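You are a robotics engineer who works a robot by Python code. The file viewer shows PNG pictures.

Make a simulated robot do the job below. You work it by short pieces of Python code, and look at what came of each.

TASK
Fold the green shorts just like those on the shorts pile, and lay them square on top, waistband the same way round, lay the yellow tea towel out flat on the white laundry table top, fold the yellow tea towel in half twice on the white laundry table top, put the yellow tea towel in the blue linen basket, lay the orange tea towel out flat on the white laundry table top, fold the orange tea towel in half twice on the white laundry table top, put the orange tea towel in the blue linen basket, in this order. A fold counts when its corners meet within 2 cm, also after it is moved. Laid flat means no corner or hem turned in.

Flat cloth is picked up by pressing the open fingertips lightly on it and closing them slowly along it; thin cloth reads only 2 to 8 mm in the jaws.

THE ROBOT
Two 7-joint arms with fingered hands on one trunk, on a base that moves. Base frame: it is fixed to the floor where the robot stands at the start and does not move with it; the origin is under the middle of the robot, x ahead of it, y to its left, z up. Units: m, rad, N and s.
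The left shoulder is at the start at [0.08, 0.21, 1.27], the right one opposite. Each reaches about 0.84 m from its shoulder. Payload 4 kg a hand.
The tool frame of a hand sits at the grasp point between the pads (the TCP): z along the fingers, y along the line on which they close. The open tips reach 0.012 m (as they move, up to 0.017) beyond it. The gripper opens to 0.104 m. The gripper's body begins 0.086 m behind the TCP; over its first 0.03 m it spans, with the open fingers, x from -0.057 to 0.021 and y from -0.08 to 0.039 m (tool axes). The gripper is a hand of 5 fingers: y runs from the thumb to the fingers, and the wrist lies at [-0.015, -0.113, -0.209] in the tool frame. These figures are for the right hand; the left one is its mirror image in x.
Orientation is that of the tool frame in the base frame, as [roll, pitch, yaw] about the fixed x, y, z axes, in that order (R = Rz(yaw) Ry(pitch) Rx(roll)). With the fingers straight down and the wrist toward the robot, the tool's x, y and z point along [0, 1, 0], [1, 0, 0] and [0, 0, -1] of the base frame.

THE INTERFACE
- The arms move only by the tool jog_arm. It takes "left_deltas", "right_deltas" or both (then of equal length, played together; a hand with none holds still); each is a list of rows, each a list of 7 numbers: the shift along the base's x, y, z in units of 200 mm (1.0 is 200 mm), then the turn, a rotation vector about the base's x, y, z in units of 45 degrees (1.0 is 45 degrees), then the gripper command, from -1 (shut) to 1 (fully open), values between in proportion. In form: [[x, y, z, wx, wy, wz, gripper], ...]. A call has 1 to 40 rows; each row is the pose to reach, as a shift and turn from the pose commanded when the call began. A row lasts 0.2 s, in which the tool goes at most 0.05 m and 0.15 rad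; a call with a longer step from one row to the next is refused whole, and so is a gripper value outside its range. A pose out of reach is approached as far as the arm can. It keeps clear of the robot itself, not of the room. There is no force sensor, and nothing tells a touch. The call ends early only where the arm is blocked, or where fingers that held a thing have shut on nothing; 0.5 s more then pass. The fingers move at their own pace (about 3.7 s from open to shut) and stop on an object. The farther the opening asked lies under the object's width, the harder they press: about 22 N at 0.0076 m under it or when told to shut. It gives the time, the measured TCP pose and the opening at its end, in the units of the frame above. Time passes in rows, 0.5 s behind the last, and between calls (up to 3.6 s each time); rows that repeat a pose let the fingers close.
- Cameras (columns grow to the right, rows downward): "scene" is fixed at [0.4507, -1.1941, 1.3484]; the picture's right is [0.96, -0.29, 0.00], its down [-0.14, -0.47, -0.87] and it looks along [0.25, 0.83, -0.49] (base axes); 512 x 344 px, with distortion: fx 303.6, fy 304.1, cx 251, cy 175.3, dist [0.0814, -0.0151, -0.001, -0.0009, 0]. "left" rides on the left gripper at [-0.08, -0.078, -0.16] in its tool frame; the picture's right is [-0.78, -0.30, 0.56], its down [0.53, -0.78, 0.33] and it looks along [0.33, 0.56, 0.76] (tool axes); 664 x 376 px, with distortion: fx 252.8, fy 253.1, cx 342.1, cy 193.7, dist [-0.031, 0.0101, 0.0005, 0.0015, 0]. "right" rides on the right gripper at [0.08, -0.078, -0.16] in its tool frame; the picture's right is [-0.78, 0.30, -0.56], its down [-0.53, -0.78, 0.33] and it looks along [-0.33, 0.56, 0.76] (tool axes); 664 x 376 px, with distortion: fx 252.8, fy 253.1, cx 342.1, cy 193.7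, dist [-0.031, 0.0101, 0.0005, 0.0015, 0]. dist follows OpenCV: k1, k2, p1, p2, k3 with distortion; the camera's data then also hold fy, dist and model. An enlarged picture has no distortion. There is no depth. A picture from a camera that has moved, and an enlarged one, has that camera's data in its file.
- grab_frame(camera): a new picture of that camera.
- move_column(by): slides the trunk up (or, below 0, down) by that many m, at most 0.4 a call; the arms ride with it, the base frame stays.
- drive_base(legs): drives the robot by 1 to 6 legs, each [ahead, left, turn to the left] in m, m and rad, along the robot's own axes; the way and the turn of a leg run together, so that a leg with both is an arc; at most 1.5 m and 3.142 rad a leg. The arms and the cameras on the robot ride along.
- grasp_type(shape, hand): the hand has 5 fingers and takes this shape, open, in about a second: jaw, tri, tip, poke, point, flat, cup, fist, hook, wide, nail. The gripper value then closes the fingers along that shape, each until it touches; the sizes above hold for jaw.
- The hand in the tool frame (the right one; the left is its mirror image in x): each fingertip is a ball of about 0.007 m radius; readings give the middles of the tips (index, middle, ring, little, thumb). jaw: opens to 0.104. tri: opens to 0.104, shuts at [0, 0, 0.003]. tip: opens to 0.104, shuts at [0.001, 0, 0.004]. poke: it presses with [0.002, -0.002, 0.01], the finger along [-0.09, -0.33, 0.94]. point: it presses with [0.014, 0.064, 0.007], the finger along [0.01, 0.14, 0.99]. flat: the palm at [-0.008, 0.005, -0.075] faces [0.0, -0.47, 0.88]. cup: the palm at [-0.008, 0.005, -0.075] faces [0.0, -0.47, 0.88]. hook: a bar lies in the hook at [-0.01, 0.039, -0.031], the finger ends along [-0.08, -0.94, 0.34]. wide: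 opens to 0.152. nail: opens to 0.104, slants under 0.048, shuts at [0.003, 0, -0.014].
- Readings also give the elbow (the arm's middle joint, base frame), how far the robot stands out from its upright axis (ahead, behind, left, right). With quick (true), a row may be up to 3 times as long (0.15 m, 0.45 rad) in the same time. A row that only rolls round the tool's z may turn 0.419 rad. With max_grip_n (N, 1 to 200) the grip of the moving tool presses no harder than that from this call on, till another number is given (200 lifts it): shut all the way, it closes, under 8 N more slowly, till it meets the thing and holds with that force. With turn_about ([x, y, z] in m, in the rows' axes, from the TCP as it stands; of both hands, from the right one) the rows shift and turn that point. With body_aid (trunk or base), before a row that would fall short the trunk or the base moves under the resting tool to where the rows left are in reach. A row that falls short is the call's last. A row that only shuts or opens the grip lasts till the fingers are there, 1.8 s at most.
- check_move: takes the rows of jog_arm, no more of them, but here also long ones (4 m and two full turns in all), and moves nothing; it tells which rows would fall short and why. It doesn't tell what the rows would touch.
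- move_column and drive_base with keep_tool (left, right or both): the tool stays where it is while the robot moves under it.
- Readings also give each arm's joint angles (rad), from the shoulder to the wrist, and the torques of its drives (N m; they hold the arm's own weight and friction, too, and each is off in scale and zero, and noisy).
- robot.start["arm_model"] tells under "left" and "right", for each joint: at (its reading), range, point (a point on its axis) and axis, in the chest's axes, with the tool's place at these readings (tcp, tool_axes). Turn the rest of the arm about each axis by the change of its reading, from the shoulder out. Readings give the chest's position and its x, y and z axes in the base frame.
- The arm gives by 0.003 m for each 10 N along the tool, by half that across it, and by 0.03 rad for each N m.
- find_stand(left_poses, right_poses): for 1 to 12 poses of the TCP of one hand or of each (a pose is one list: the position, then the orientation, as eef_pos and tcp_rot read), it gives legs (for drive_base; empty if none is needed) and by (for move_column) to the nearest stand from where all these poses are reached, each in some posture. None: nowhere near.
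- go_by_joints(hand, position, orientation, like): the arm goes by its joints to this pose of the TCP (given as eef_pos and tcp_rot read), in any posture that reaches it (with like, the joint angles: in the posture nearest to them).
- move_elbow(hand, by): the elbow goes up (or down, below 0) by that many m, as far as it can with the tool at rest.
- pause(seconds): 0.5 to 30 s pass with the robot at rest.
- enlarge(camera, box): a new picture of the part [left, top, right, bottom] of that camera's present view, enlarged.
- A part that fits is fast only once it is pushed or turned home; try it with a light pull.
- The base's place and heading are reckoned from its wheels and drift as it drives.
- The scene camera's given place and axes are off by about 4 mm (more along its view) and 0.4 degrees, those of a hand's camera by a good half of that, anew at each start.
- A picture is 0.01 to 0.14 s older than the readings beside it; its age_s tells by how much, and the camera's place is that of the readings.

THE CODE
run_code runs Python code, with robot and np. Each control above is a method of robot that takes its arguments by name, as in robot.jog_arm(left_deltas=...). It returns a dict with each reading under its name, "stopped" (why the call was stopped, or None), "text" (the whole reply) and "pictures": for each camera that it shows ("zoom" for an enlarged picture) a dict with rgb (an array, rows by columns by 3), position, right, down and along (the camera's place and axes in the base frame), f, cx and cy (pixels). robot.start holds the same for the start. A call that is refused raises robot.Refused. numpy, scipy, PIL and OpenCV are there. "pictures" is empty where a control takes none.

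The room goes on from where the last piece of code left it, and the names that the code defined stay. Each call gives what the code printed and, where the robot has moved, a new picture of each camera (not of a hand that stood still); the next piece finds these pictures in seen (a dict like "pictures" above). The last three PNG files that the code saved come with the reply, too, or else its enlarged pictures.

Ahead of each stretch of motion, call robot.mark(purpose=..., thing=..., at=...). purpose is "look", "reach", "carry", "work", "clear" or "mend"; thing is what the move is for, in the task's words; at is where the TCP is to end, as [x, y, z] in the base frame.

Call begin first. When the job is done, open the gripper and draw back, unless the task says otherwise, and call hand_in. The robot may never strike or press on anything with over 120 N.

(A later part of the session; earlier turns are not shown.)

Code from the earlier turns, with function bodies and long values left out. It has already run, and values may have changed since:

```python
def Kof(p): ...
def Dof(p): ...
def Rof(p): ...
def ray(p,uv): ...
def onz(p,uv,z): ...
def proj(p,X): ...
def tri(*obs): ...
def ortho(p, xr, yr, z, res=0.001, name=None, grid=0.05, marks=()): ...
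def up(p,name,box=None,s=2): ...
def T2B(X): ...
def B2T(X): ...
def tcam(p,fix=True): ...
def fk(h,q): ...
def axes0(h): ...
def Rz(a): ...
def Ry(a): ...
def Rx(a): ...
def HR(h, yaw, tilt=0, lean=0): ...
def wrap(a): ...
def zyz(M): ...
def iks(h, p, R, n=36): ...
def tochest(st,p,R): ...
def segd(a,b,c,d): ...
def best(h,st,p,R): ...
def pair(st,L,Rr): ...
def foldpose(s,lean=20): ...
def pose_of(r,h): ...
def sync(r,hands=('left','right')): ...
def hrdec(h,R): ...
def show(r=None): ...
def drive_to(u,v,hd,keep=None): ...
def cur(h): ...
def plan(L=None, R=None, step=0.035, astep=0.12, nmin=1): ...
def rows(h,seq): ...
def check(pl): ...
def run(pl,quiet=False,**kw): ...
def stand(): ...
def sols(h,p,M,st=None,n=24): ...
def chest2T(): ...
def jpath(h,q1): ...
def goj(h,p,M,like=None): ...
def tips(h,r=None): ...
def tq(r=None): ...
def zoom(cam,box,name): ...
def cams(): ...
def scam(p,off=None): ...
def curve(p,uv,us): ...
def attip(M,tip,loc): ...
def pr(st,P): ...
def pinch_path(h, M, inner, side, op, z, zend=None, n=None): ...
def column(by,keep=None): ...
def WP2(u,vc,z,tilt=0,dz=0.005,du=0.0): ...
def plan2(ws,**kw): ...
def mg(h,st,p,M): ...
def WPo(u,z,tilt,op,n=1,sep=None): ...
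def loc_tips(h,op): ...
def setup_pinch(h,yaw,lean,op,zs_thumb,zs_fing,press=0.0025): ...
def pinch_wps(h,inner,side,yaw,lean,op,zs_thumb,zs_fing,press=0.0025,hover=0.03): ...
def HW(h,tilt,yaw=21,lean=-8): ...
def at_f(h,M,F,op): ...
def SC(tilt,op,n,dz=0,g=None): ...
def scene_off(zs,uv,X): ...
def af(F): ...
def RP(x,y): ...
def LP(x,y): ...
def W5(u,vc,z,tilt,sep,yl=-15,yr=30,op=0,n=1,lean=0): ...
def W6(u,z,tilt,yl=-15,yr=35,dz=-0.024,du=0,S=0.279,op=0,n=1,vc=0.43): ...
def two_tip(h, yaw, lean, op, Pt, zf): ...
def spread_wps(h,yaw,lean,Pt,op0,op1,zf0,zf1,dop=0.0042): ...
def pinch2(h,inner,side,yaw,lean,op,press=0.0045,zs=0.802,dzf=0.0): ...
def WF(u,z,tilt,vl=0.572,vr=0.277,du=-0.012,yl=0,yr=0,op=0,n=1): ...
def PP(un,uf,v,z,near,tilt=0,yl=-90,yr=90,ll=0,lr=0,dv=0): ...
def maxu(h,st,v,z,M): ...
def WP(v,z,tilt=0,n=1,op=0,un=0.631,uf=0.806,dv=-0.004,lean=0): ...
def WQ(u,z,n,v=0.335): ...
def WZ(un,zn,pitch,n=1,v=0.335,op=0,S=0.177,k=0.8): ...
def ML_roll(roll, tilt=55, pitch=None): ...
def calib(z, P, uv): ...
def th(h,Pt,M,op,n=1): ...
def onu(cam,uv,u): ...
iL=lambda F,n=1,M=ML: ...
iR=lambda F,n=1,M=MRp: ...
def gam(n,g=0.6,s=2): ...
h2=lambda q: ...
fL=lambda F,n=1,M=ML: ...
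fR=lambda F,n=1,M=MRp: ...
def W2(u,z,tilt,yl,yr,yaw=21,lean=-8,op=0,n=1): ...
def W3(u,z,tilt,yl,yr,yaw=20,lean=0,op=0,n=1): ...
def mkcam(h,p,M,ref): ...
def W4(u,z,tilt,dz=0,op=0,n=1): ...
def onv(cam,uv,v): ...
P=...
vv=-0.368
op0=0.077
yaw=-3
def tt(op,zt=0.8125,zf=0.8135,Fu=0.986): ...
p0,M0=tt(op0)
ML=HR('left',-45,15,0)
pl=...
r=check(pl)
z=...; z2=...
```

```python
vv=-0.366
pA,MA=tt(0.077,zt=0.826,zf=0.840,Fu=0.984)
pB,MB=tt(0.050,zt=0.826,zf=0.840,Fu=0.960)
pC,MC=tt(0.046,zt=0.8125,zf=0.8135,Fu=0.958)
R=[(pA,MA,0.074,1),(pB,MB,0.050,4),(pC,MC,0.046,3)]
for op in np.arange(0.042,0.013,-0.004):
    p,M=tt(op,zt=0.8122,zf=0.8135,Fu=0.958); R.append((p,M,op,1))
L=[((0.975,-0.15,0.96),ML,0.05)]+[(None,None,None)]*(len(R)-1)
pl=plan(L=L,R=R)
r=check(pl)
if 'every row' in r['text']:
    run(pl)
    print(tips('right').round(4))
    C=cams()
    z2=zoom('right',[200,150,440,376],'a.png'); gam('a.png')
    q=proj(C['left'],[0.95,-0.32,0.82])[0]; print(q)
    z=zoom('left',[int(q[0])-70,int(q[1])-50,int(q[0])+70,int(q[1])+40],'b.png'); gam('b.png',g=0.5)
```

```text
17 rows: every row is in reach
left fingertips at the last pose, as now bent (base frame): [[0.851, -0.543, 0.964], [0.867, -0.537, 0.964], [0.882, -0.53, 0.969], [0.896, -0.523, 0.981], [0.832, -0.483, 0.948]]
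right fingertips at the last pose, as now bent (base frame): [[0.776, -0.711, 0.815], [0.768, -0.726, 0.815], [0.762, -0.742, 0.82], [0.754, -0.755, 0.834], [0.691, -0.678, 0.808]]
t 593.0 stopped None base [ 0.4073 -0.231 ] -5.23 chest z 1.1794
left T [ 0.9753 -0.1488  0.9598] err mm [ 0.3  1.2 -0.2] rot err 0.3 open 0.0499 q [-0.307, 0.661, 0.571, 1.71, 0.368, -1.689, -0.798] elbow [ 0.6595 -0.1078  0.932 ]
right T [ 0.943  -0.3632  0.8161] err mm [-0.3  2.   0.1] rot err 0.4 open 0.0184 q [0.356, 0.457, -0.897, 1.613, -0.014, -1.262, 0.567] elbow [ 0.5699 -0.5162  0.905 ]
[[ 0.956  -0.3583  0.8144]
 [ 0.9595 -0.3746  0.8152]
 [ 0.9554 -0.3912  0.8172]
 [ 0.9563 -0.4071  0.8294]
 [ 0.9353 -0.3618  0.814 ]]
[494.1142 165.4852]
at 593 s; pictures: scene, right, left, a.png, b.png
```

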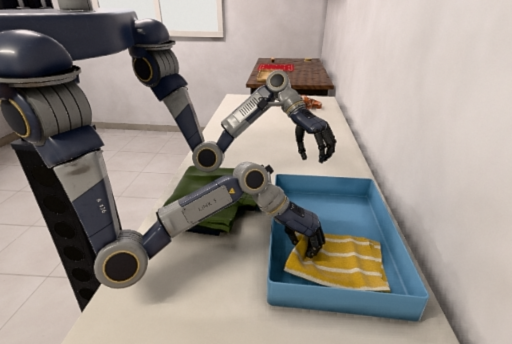

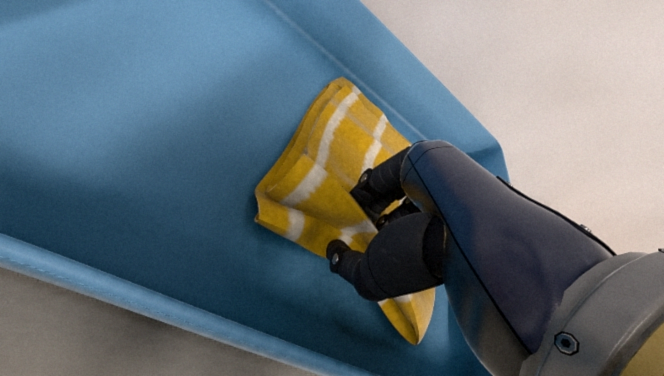

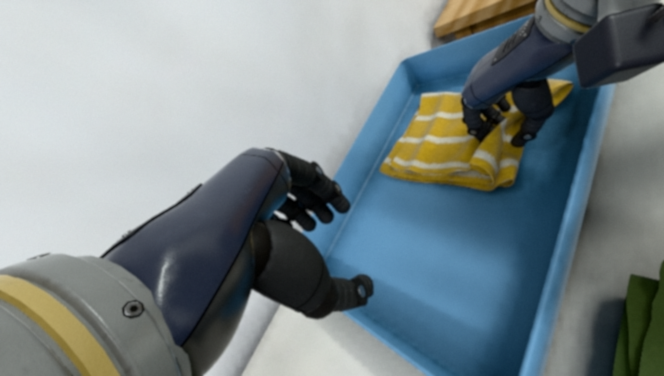

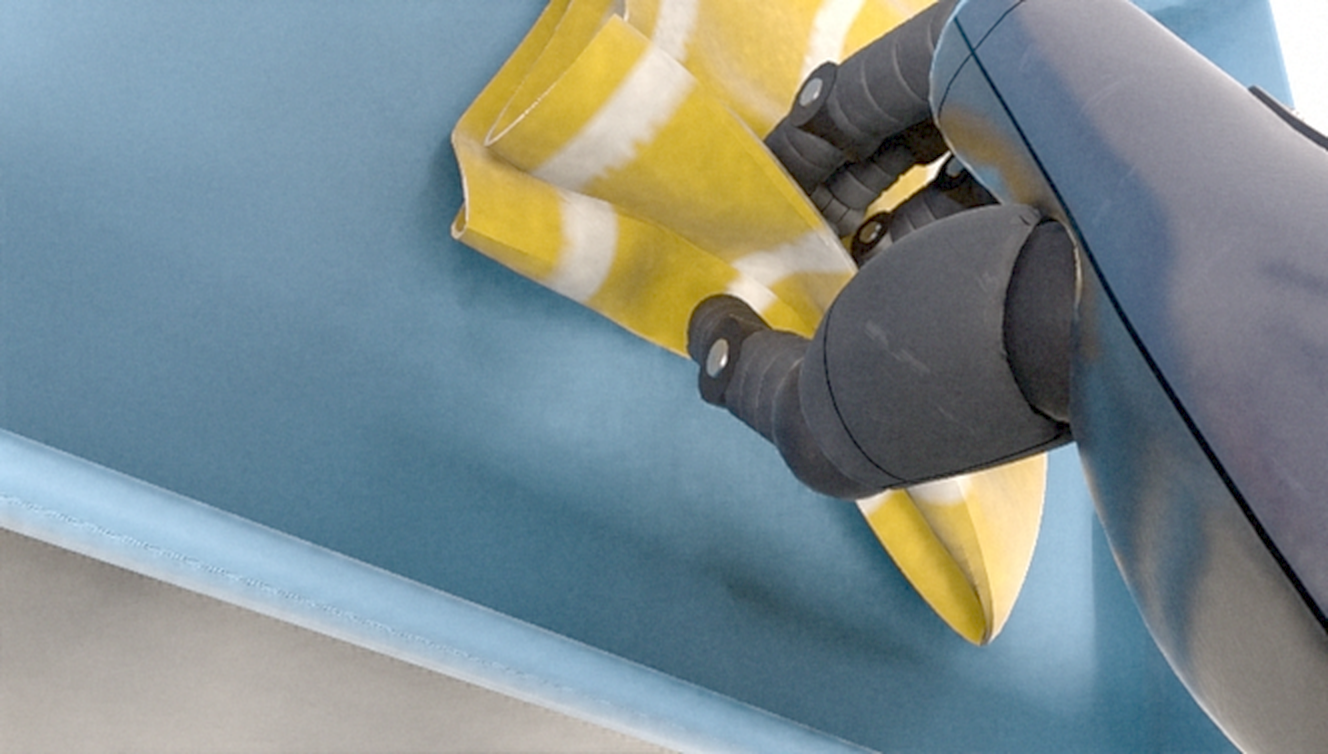

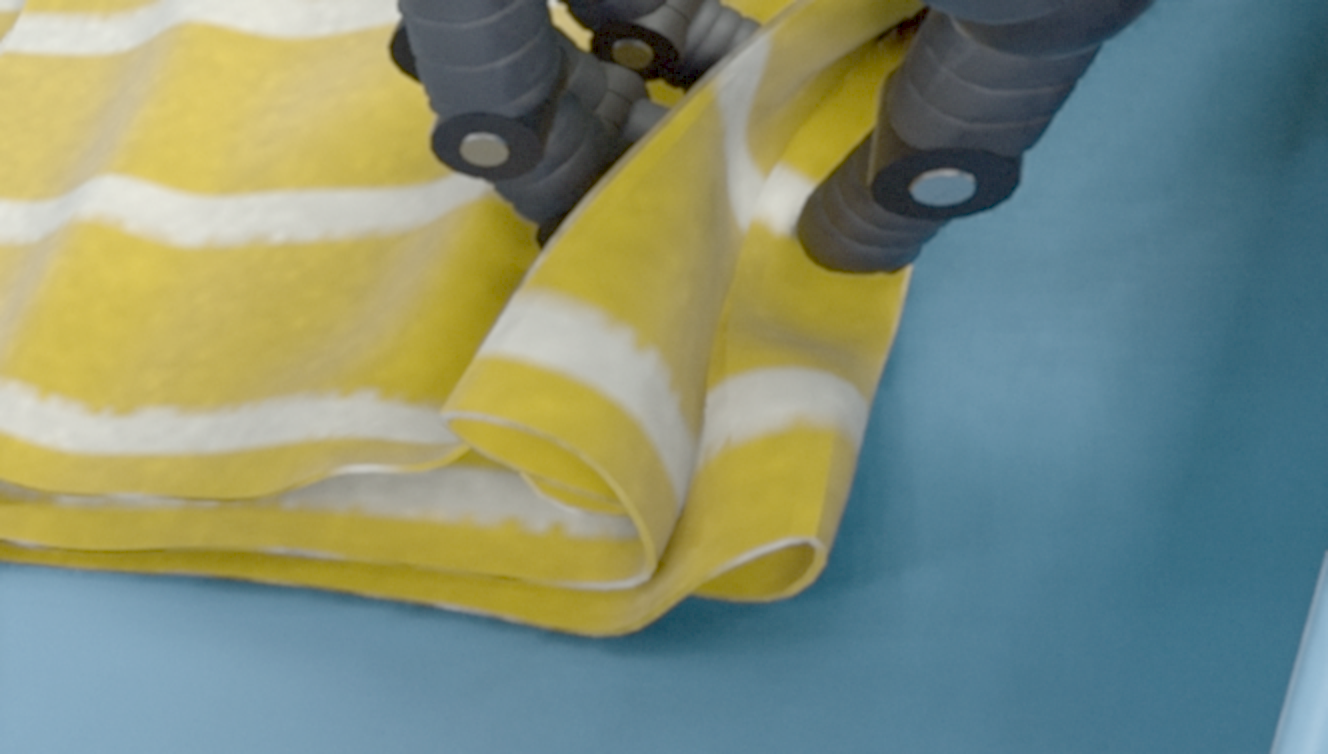

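```python
R=[]
for op in np.arange(0.022,0.0421,0.004):
    p,M=tt(op,zt=0.8122,zf=0.8135,Fu=0.958); R.append((p,M,op,1))
R.append((p,M,op,2))
R.append((p+[0.004,0,0.035],M,op,2))
R.append(((1.02,-0.335,0.865),HR('right',-22,0,0),0.048))
pl=plan(R=R)
r=check(pl)
if 'every row' in r['text']:
    run(pl)
    C=cams()
    ortho(C['right'],(0.86,1.17),(-0.52,-0.24),0.815,res=0.0004,name='a.png',grid=0.02); gam('a.png',s=1)
    q=proj(C['left'],[1.02,-0.33,0.82])[0]; print(q)
    z=zoom('left',[int(q[0])-100,int(q[1])-70,int(q[0])+100,int(q[1])+50],'b.png'); gam('b.png',g=0.5)
```

```text
13 rows: every row is in reach
right fingertips at the last pose, as now bent (base frame): [[0.828, -0.703, 0.861], [0.819, -0.718, 0.861], [0.805, -0.728, 0.864], [0.796, -0.741, 0.876], [0.81, -0.692, 0.863]]
t 596.6 stopped None base [ 0.4073 -0.231 ] -5.23 chest z 1.1797
left T [ 0.9756 -0.1486  0.9596] err mm [ 0.6  1.4 -0.4] rot err 0.2 open 0.0499 q [-0.309, 0.66, 0.571, 1.714, 0.368, -1.689, -0.798] elbow [ 0.6595 -0.1078  0.932 ]
right T [ 1.0205 -0.3335  0.864 ] err mm [ 0.5  1.5 -1. ] rot err 0.3 open 0.0476 q [-0.009, 0.866, -0.745, 1.194, 0.026, -1.491, 0.955] elbow [ 0.6854 -0.4814  0.974 ]
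[442.4638 158.9999]
at 597 s; pictures: scene, right, a.png, b.png
```

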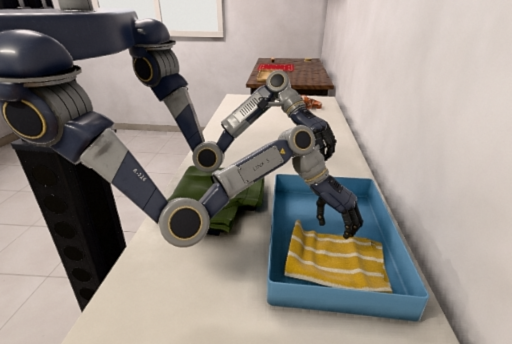

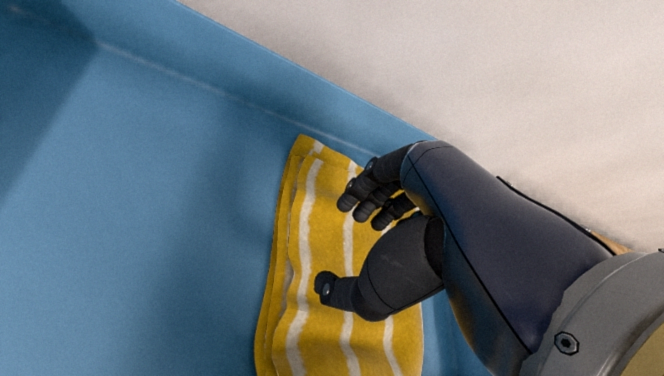

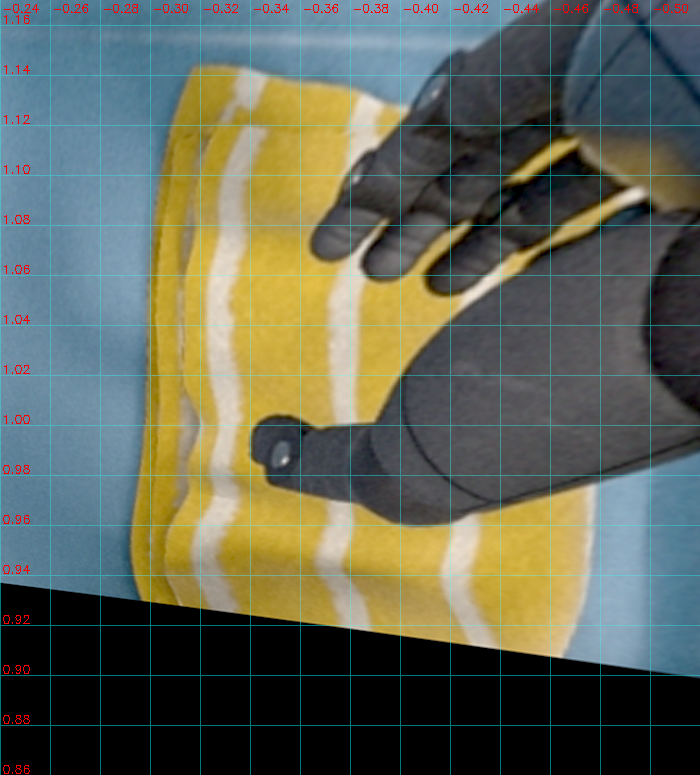

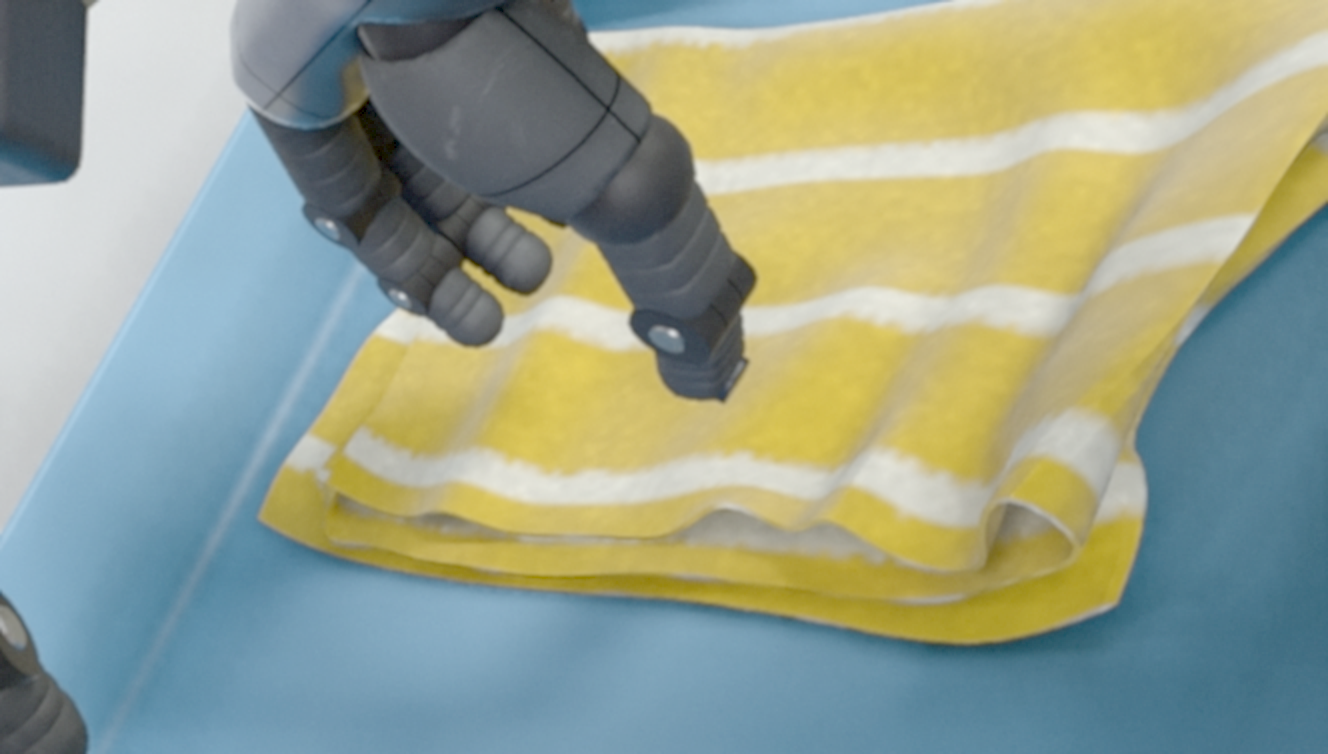

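```python
z=zoom('left',[365,150,425,190],'b.png'); gam('b.png',g=0.6)
z2=zoom('right',[265,125,345,185],'a.png'); gam('a.png',g=0.7)
```

```text
at 597 s; pictures: b.png, a.png
```

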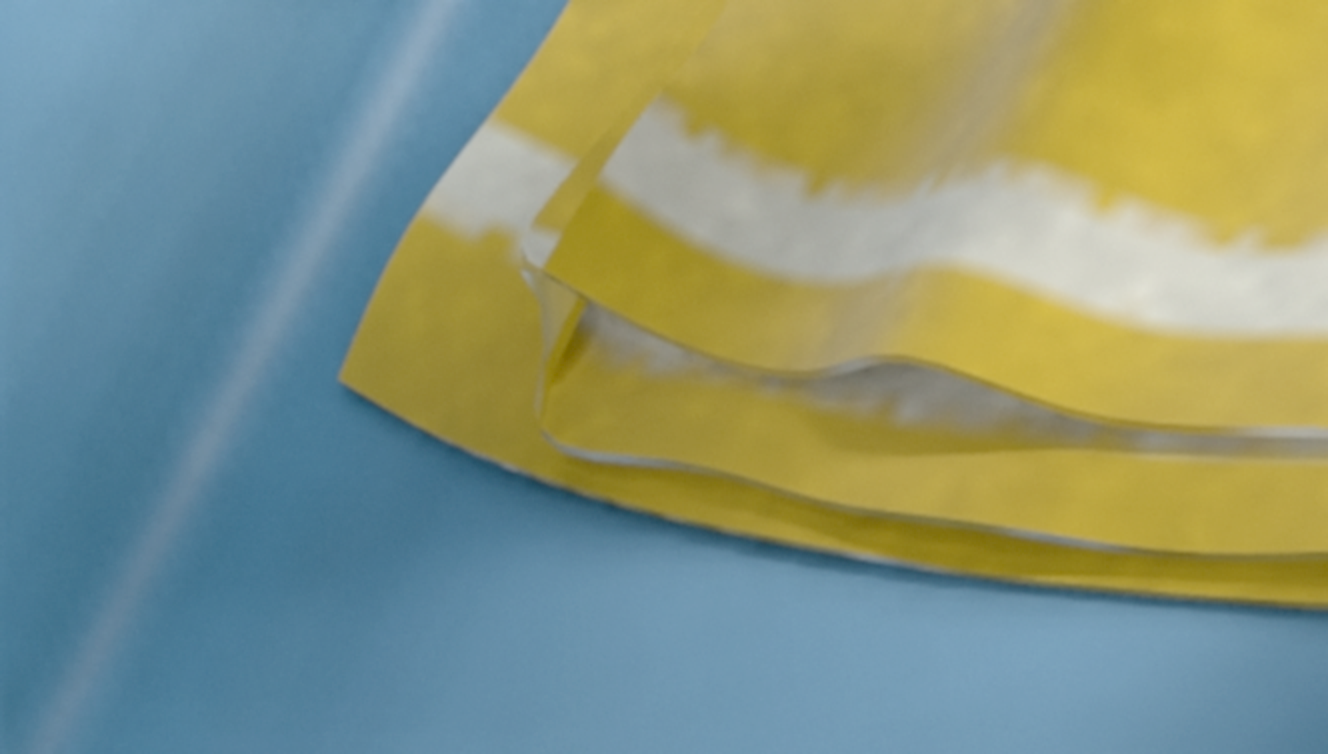

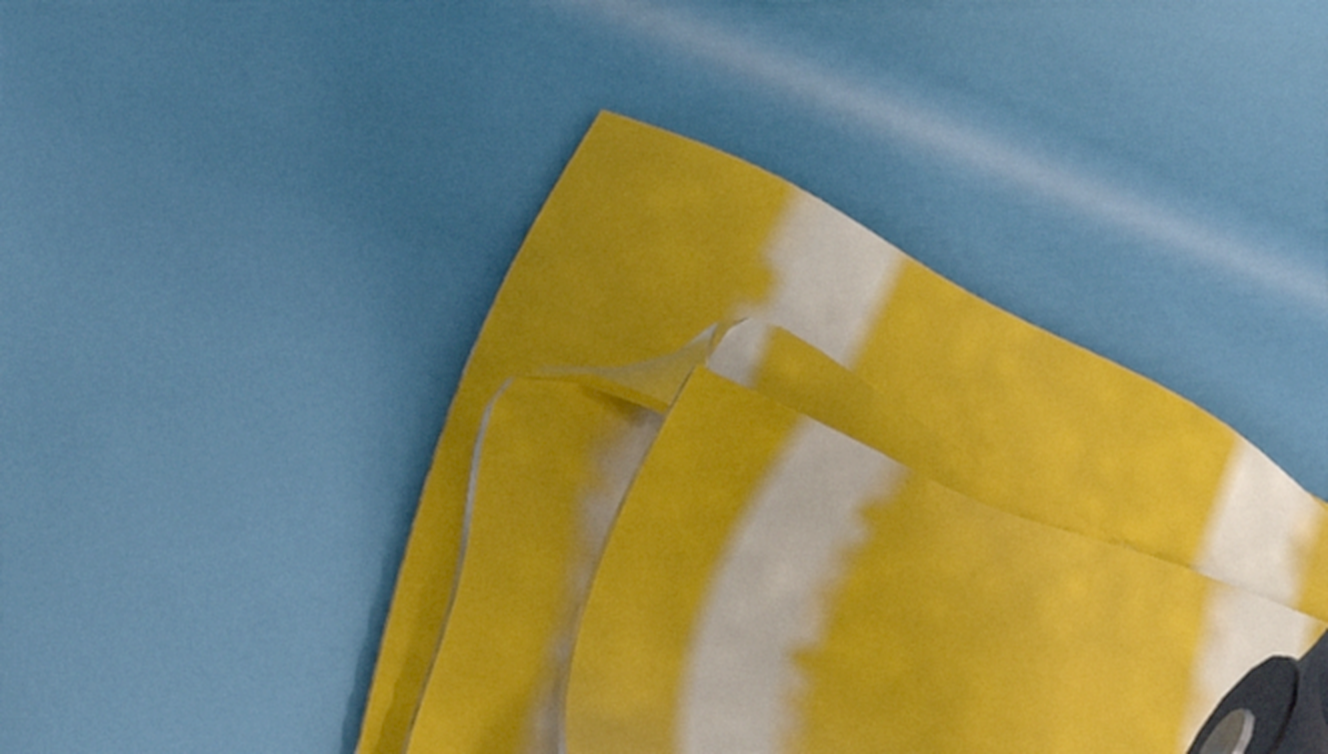

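```python
vv=-0.372; yaw=-3; op0=0.074; Fu=1.036
p0,M0=tt(op0,zt=0.8078,zf=0.8078,Fu=Fu)
R=[(p0+[0.004,0.004,0.04],M0,op0,3),(p0+[0,0,0.016],M0,op0,2),(p0,M0,op0,2),(p0,M0,op0,1)]
for op in np.arange(op0-0.004,0.033,-0.004):
    p,M=tt(op,zt=0.8078,zf=0.8078,Fu=Fu); R.append((p,M,op,1))
pl=plan(R=R)
r=check(pl)
if 'every row' in r['text']:
    robot.mark(purpose='mend',thing='yellow tea towel',at=T2B(p).tolist())
    run(pl)
    print(tips('right').round(4))
    z2=zoom('right',[200,100,440,376],'a.png'); gam('a.png')
    z=zoom('left',[360,100,540,210],'b.png'); gam('b.png',g=0.5)
```

```text
18 rows: every row is in reach
right fingertips at the last pose, as now bent (base frame): [[0.824, -0.736, 0.807], [0.817, -0.752, 0.807], [0.809, -0.767, 0.811], [0.804, -0.781, 0.823], [0.765, -0.715, 0.807]]
t 600.7 stopped None base [ 0.4073 -0.231 ] -5.35 chest z 1.1796
left T [ 0.9747 -0.1486  0.9602] err mm [-0.3  1.4  0.2] rot err 0.3 open 0.0499 q [-0.307, 0.661, 0.571, 1.709, 0.367, -1.688, -0.799] elbow [ 0.6595 -0.1078  0.933 ]
right T [ 1.0116 -0.3693  0.8171] err mm [0.2 1.4 6.2] rot err 0.4 open 0.0317 q [0.222, 0.702, -0.803, 1.286, 0.161, -1.201, 0.548] elbow [ 0.6374 -0.5197  0.942 ]
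[[ 1.0334 -0.3642  0.8146]
 [ 1.0344 -0.3812  0.8146]
 [ 1.0294 -0.3979  0.8169]
 [ 1.0311 -0.4134  0.83  ]
 [ 0.9942 -0.3676  0.8149]]
at 601 s; pictures: scene, right, a.png, b.png
```

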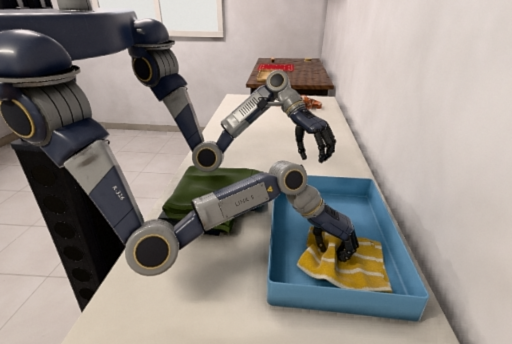

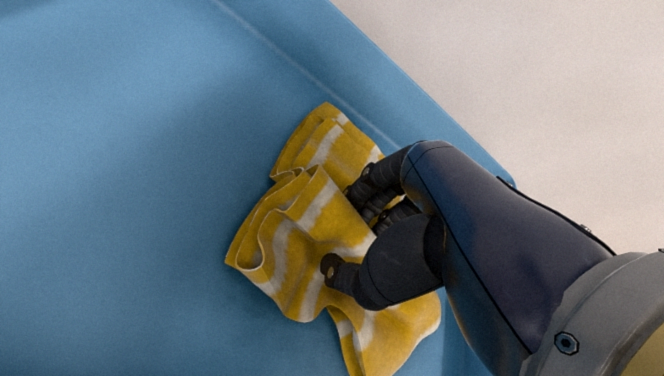

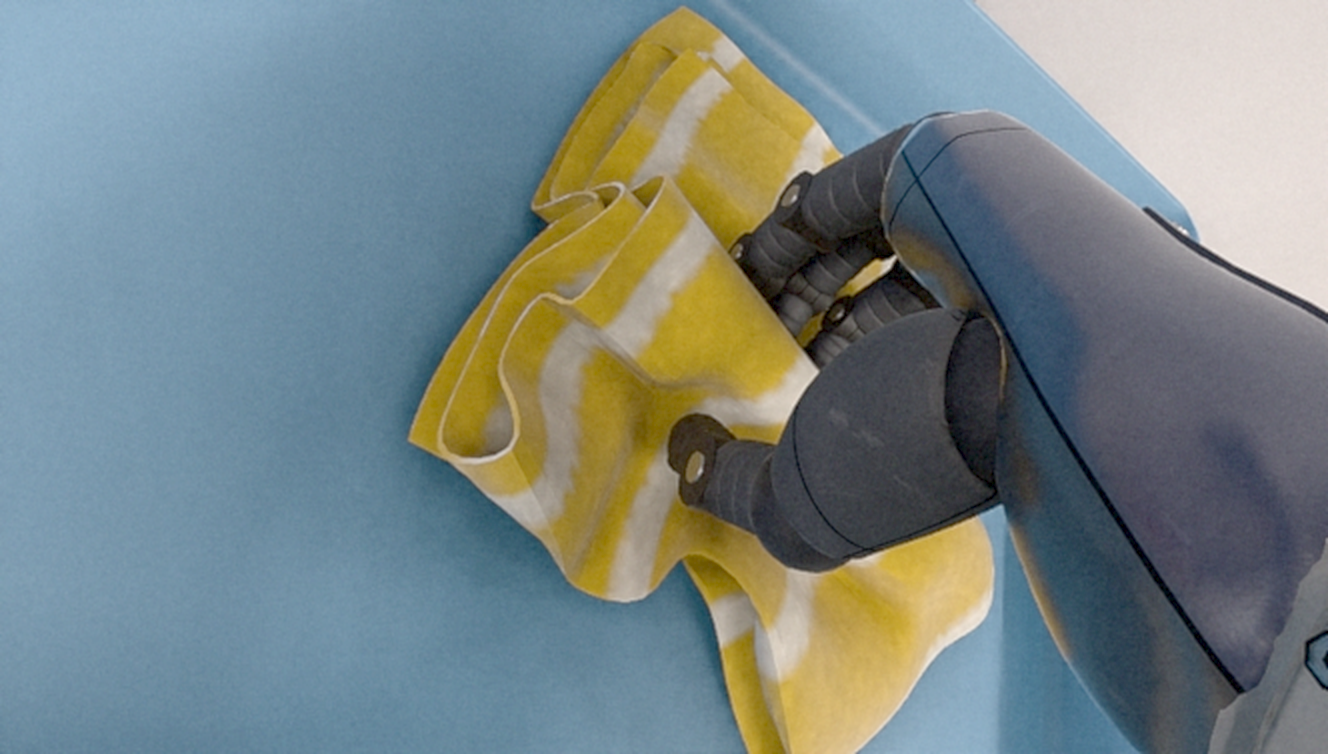

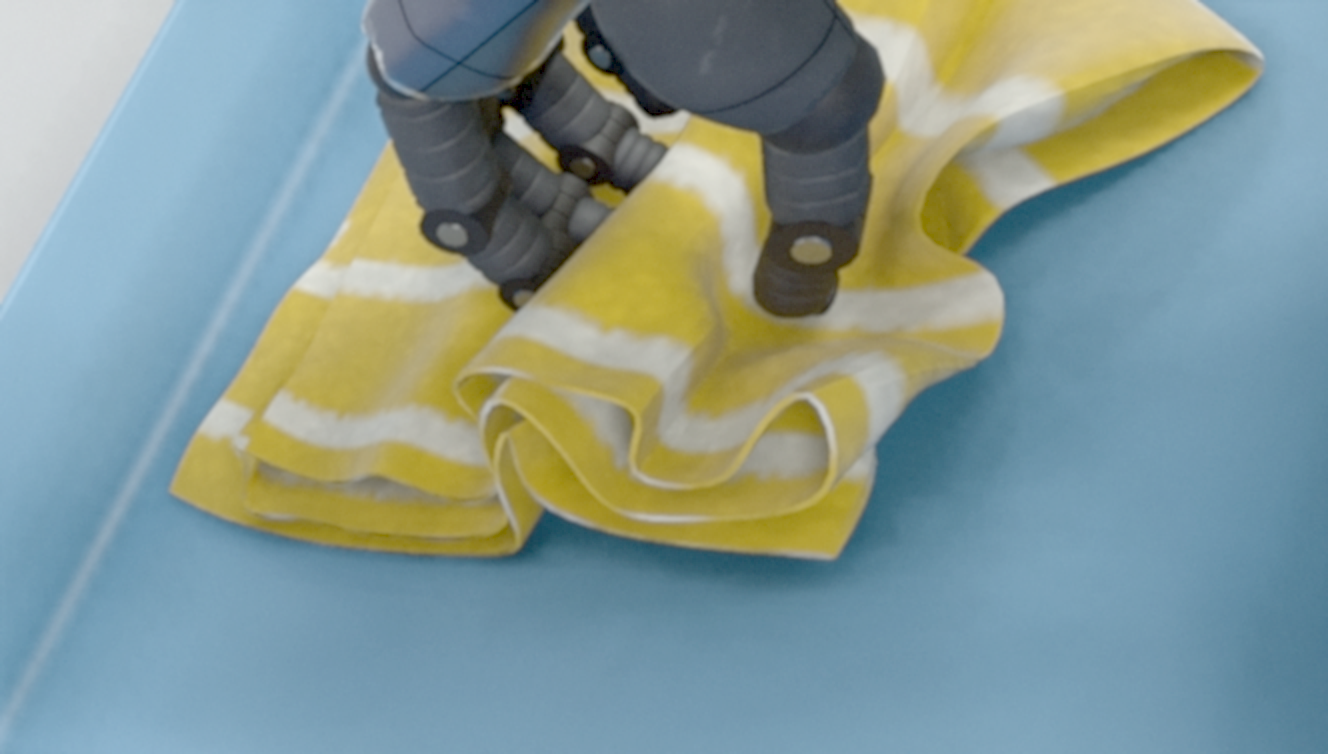

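```python
R=[]
for op in np.arange(0.030,0.013,-0.004):
    p,M=tt(op,zt=0.8105,zf=0.8105,Fu=Fu); R.append((p,M,op,1))
R+= [(p+[0.002,0,0],M,0.0,1),(None,None,0.0,4)]
run(plan(R=R),max_grip_n=15)
pc=cur('right')[0]
run(plan(R=[(pc+[0.005,0,0.015],M,0,2),(pc+[0.02,0,0.06],M,0,3)]))
z2=zoom('right',[200,100,440,376],'a.png'); gam('a.png')
z=zoom('left',[350,70,550,210],'b.png'); gam('b.png',g=0.5)
```

```text
t 603.4 stopped None base [ 0.4072 -0.2311] -5.35 chest z 1.1796
left T [ 0.975  -0.1488  0.9602] err mm [-0.   1.2  0.2] rot err 0.3 open 0.0499 q [-0.307, 0.661, 0.571, 1.71, 0.368, -1.688, -0.799] elbow [ 0.6595 -0.1078  0.933 ]
right T [ 1.0235 -0.3697  0.8168] err mm [0.1 1.6 3.1] rot err 0.3 open 0.0145 q [0.206, 0.717, -0.798, 1.25, 0.147, -1.164, 0.559] elbow [ 0.642  -0.5177  0.944 ]
t 605.0 stopped None base [ 0.4073 -0.231 ] -5.35 chest z 1.18
left T [ 0.9755 -0.1489  0.9599] err mm [ 0.5  1.1 -0.1] rot err 0.3 open 0.0499 q [-0.309, 0.66, 0.572, 1.714, 0.368, -1.689, -0.798] elbow [ 0.6595 -0.1078  0.933 ]
right T [ 1.0433 -0.3695  0.873 ] err mm [-0.1  1.8 -0.7] rot err 0.1 open 0.009 q [0.175, 0.859, -0.768, 1.236, 0.23, -1.276, 0.543] elbow [ 0.6745 -0.5205  0.973 ]
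at 605 s; pictures: scene, right, a.png, b.png
```

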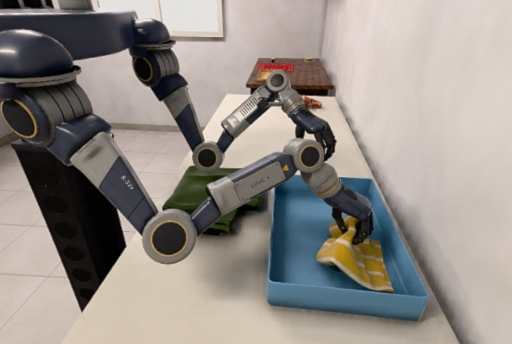

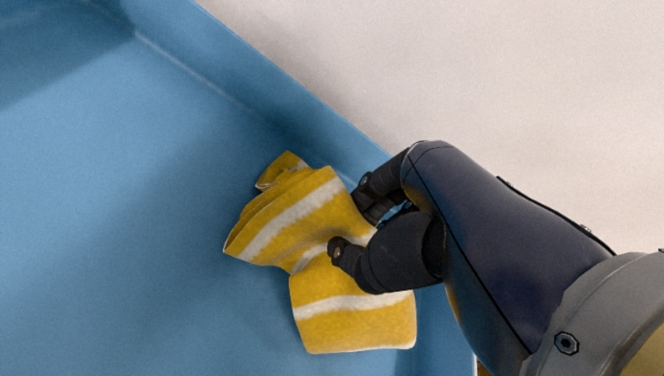

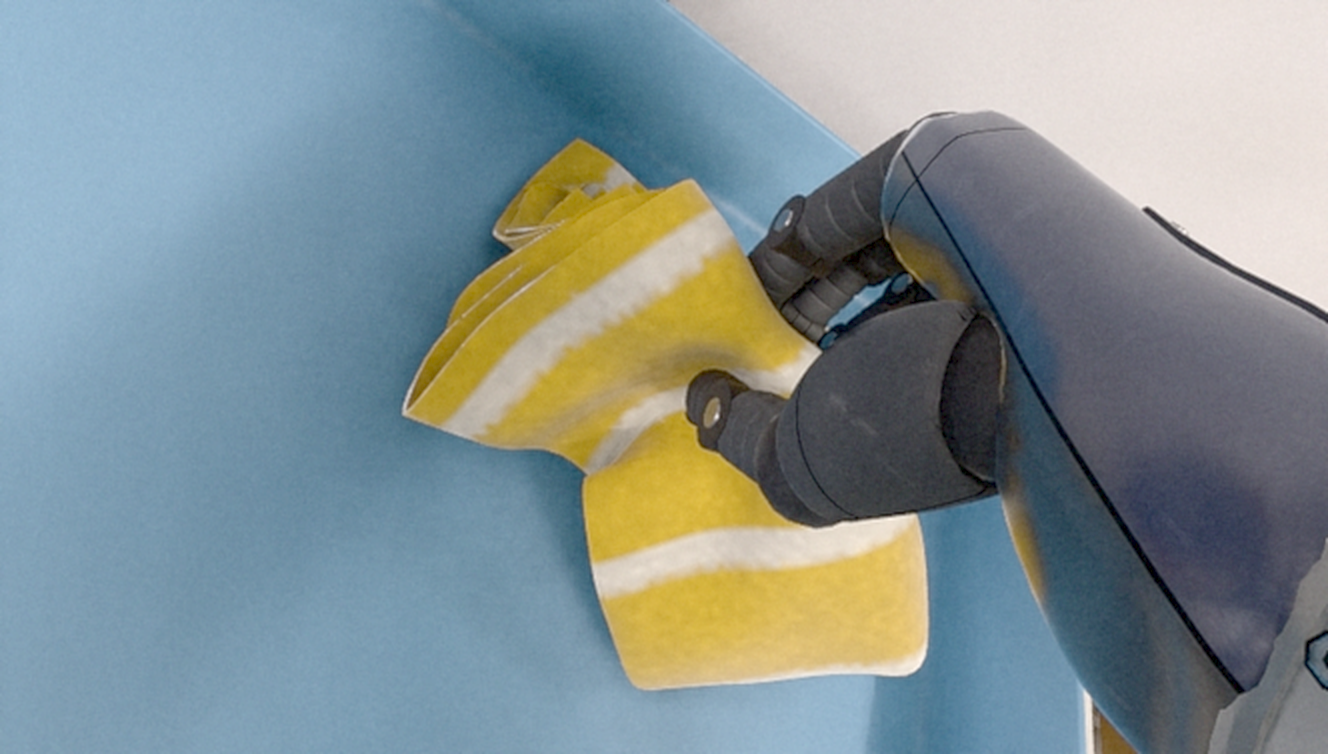

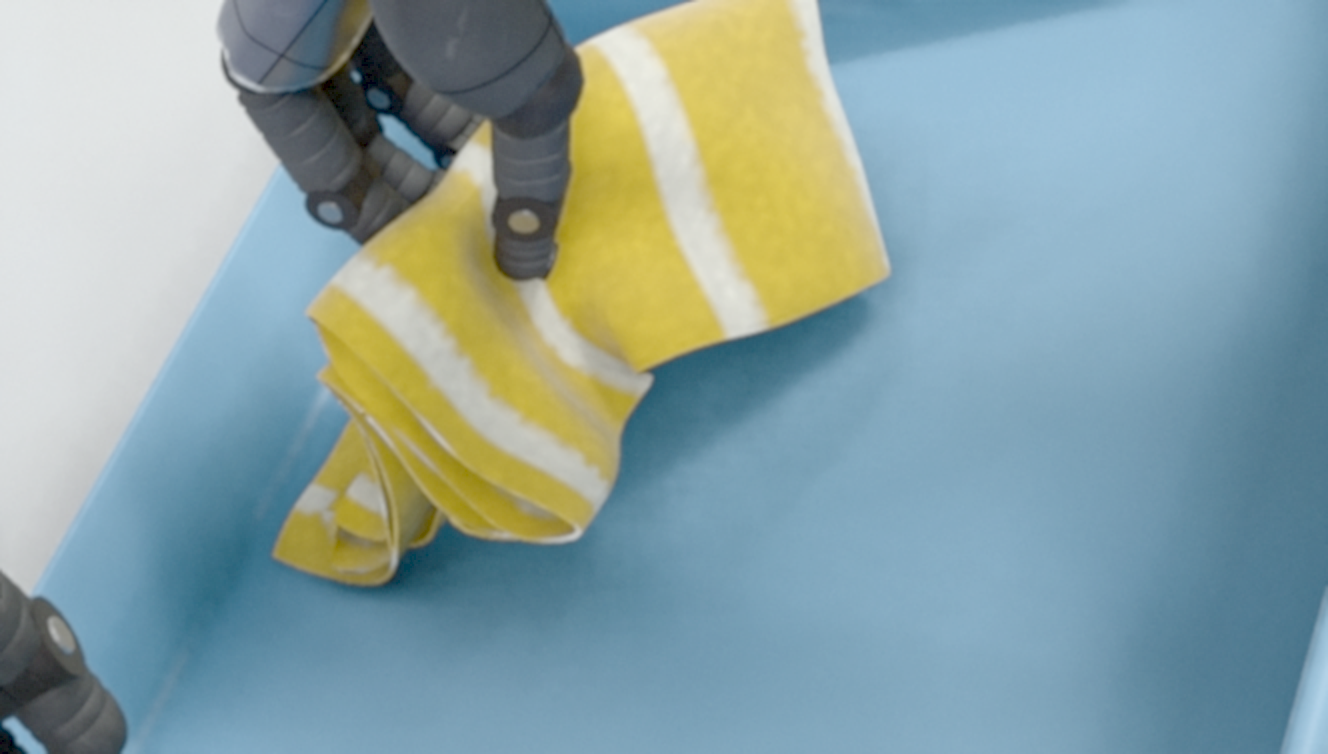

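```python
z=zoom('left',[380,145,460,200],'b.png'); gam('b.png',g=0.55)
zs=zoom('scene',[305,205,405,300],'a.png'); gam('a.png')
```

```text
at 605 s; pictures: b.png, a.png
```

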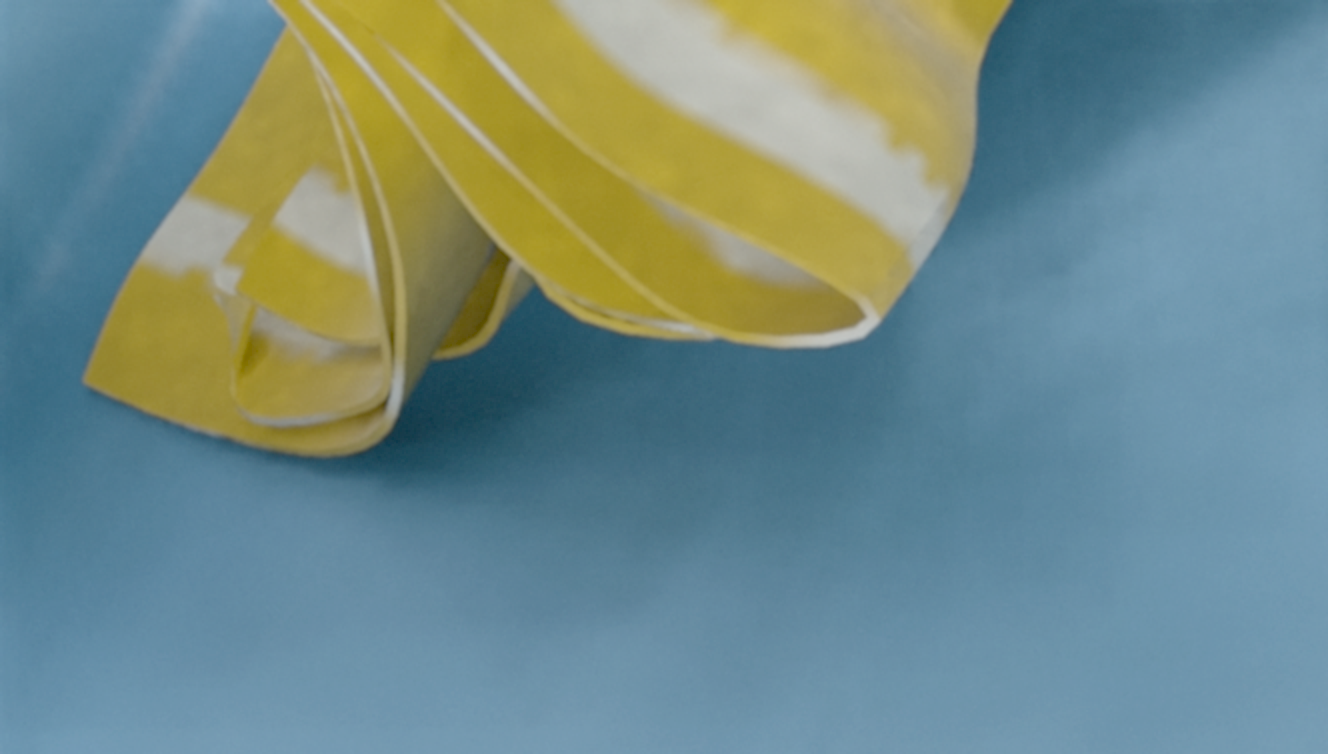

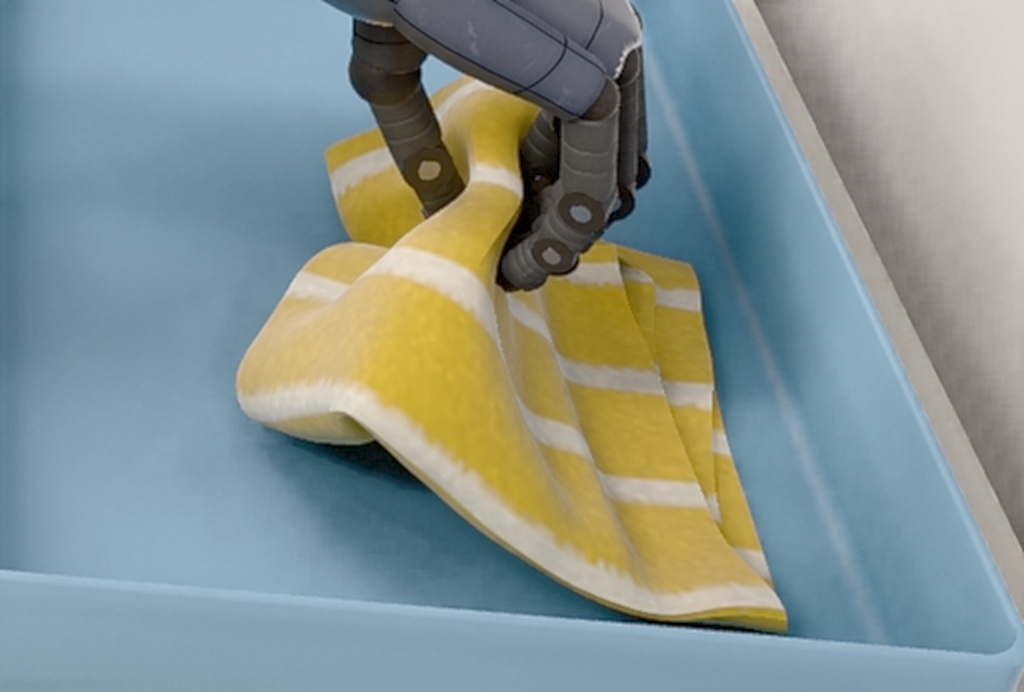

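```python
pc=cur('right')[0]
run(plan(R=[(pc+[0.01,0,0.05],M,0,2),(pc+[-0.01,0.01,0.11],M,0,3)]))
C=cams()
q=proj(C['left'],cur('right')[0]+[0,0.04,-0.06])[0]; print(q)
z=zoom('left',[int(q[0])-110,max(0,int(q[1])-80),int(q[0])+110,int(q[1])+80],'b.png'); gam('b.png',g=0.55)
zs=zoom('scene',[290,150,420,280],'a.png'); gam('a.png')
```

```text
t 606.8 stopped None base [ 0.4073 -0.231 ] -5.35 chest z 1.1799
left T [ 0.9755 -0.1487  0.9597] err mm [ 0.5  1.3 -0.3] rot err 0.3 open 0.0499 q [-0.309, 0.66, 0.572, 1.714, 0.368, -1.689, -0.798] elbow [ 0.6595 -0.1078  0.933 ]
right T [ 1.0335 -0.3597  0.9829] err mm [ 0.1  1.6 -0.8] rot err 0.1 open 0.0087 q [0.126, 1.042, -0.682, 1.337, 0.304, -1.55, 0.538] elbow [ 0.7107 -0.5163  1.015 ]
[396.9623 113.253 ]
at 608 s; pictures: scene, right, b.png, a.png
```

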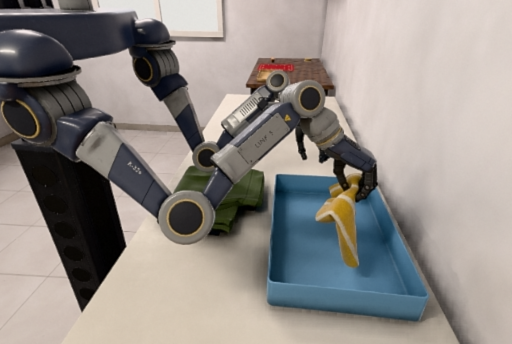

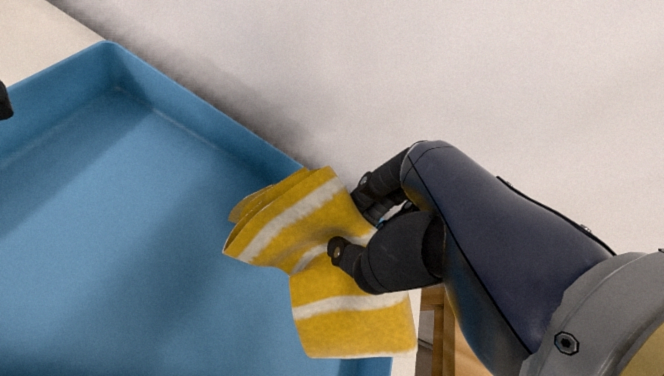

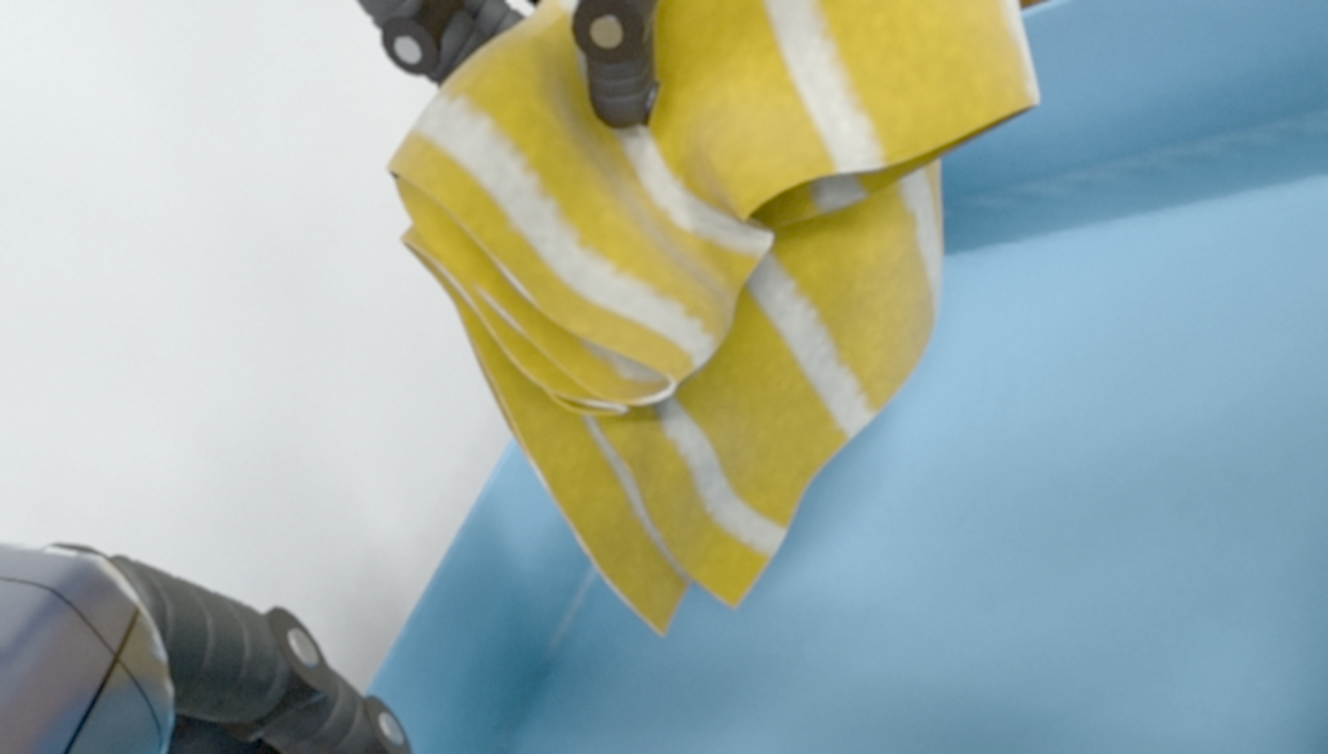

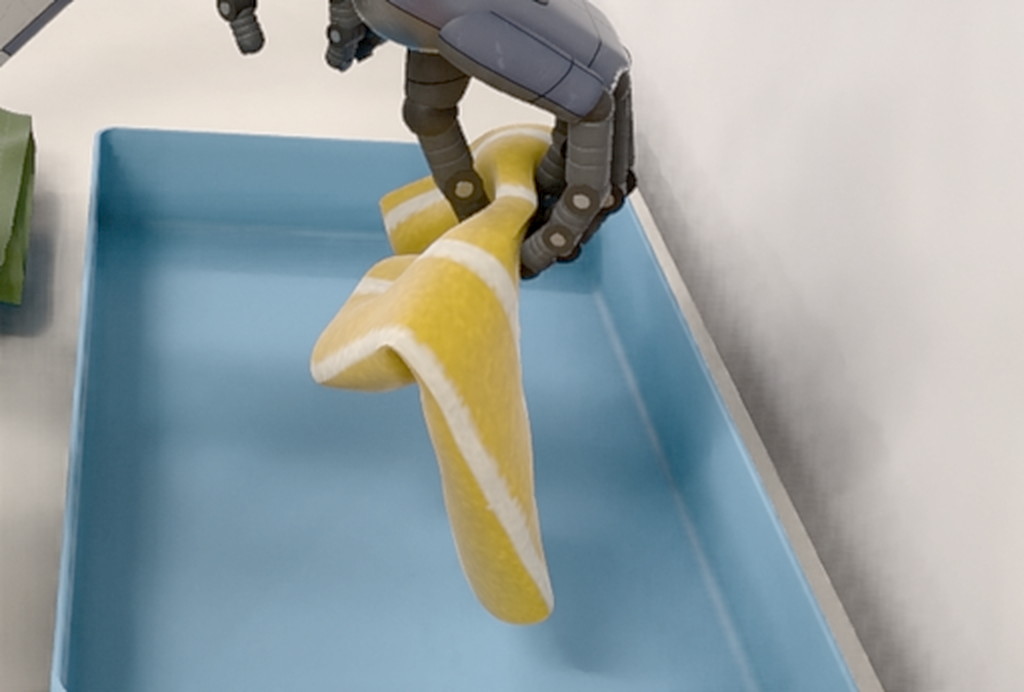

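```python
robot.mark(purpose='mend',thing='yellow tea towel',at=T2B([0.62,0.28,0.82]).tolist())
column(0.09)
drive_to(0.16,0.36,0)
```

```text
t 610.3 stopped None base [ 0.4072 -0.2311] -5.35 chest z 1.2696
left T [ 0.9758 -0.1493  1.0489] err mm [0. 0. 0.] rot err 0.0 open 0.0499 q [-0.321, 0.663, 0.59, 1.714, 0.36, -1.691, -0.806] elbow [ 0.6593 -0.1101  1.023 ]
right T [ 1.0339 -0.3601  1.0714] err mm [0. 0. 0.] rot err 0.0 open 0.0087 q [0.138, 1.049, -0.707, 1.335, 0.321, -1.546, 0.548] elbow [ 0.7109 -0.5195  1.107 ]
t 614.1 stopped None base [0.1564 0.3715] -0.25 chest z 1.2695
left T [0.7149 0.5033 1.0496] err mm [0. 0. 0.] rot err 0.0 open 0.0499 q [-0.321, 0.665, 0.588, 1.714, 0.36, -1.693, -0.806] elbow [0.3962 0.5148 1.023 ]
right T [0.7915 0.298  1.0718] err mm [0. 0. 0.] rot err 0.0 open 0.0087 q [0.138, 1.051, -0.705, 1.335, 0.321, -1.546, 0.548] elbow [0.4832 0.1114 1.107 ]
at 614 s; pictures: scene, right, left
```

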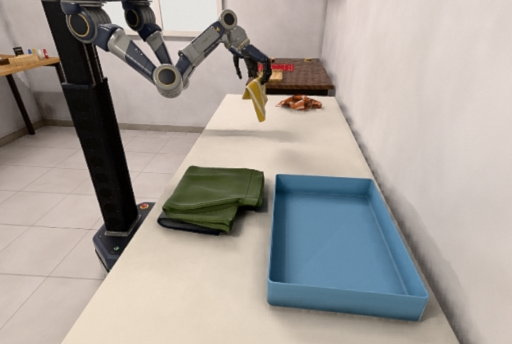

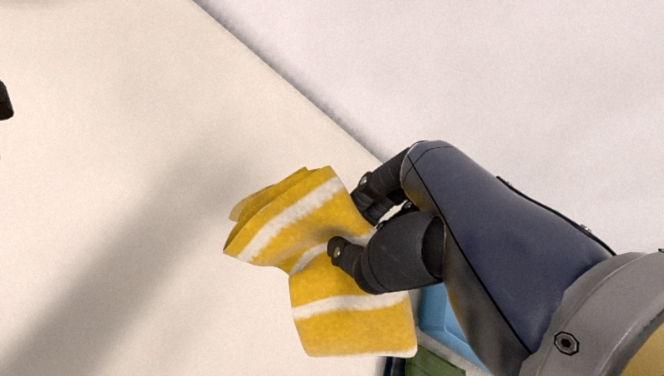

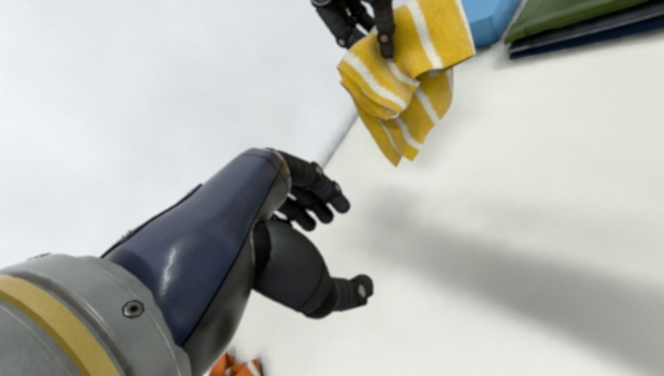

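```python
C=cams()
z=zoom('left',[320,0,500,180],'b.png'); gam('b.png',g=0.7)
z2=zoom('right',[200,140,440,376],'a.png'); gam('a.png',g=0.8)
zs=zoom('scene',[225,60,295,130],'c.png'); gam('c.png',g=0.8)
```

```text
at 616 s; pictures: b.png, a.png, c.png
```

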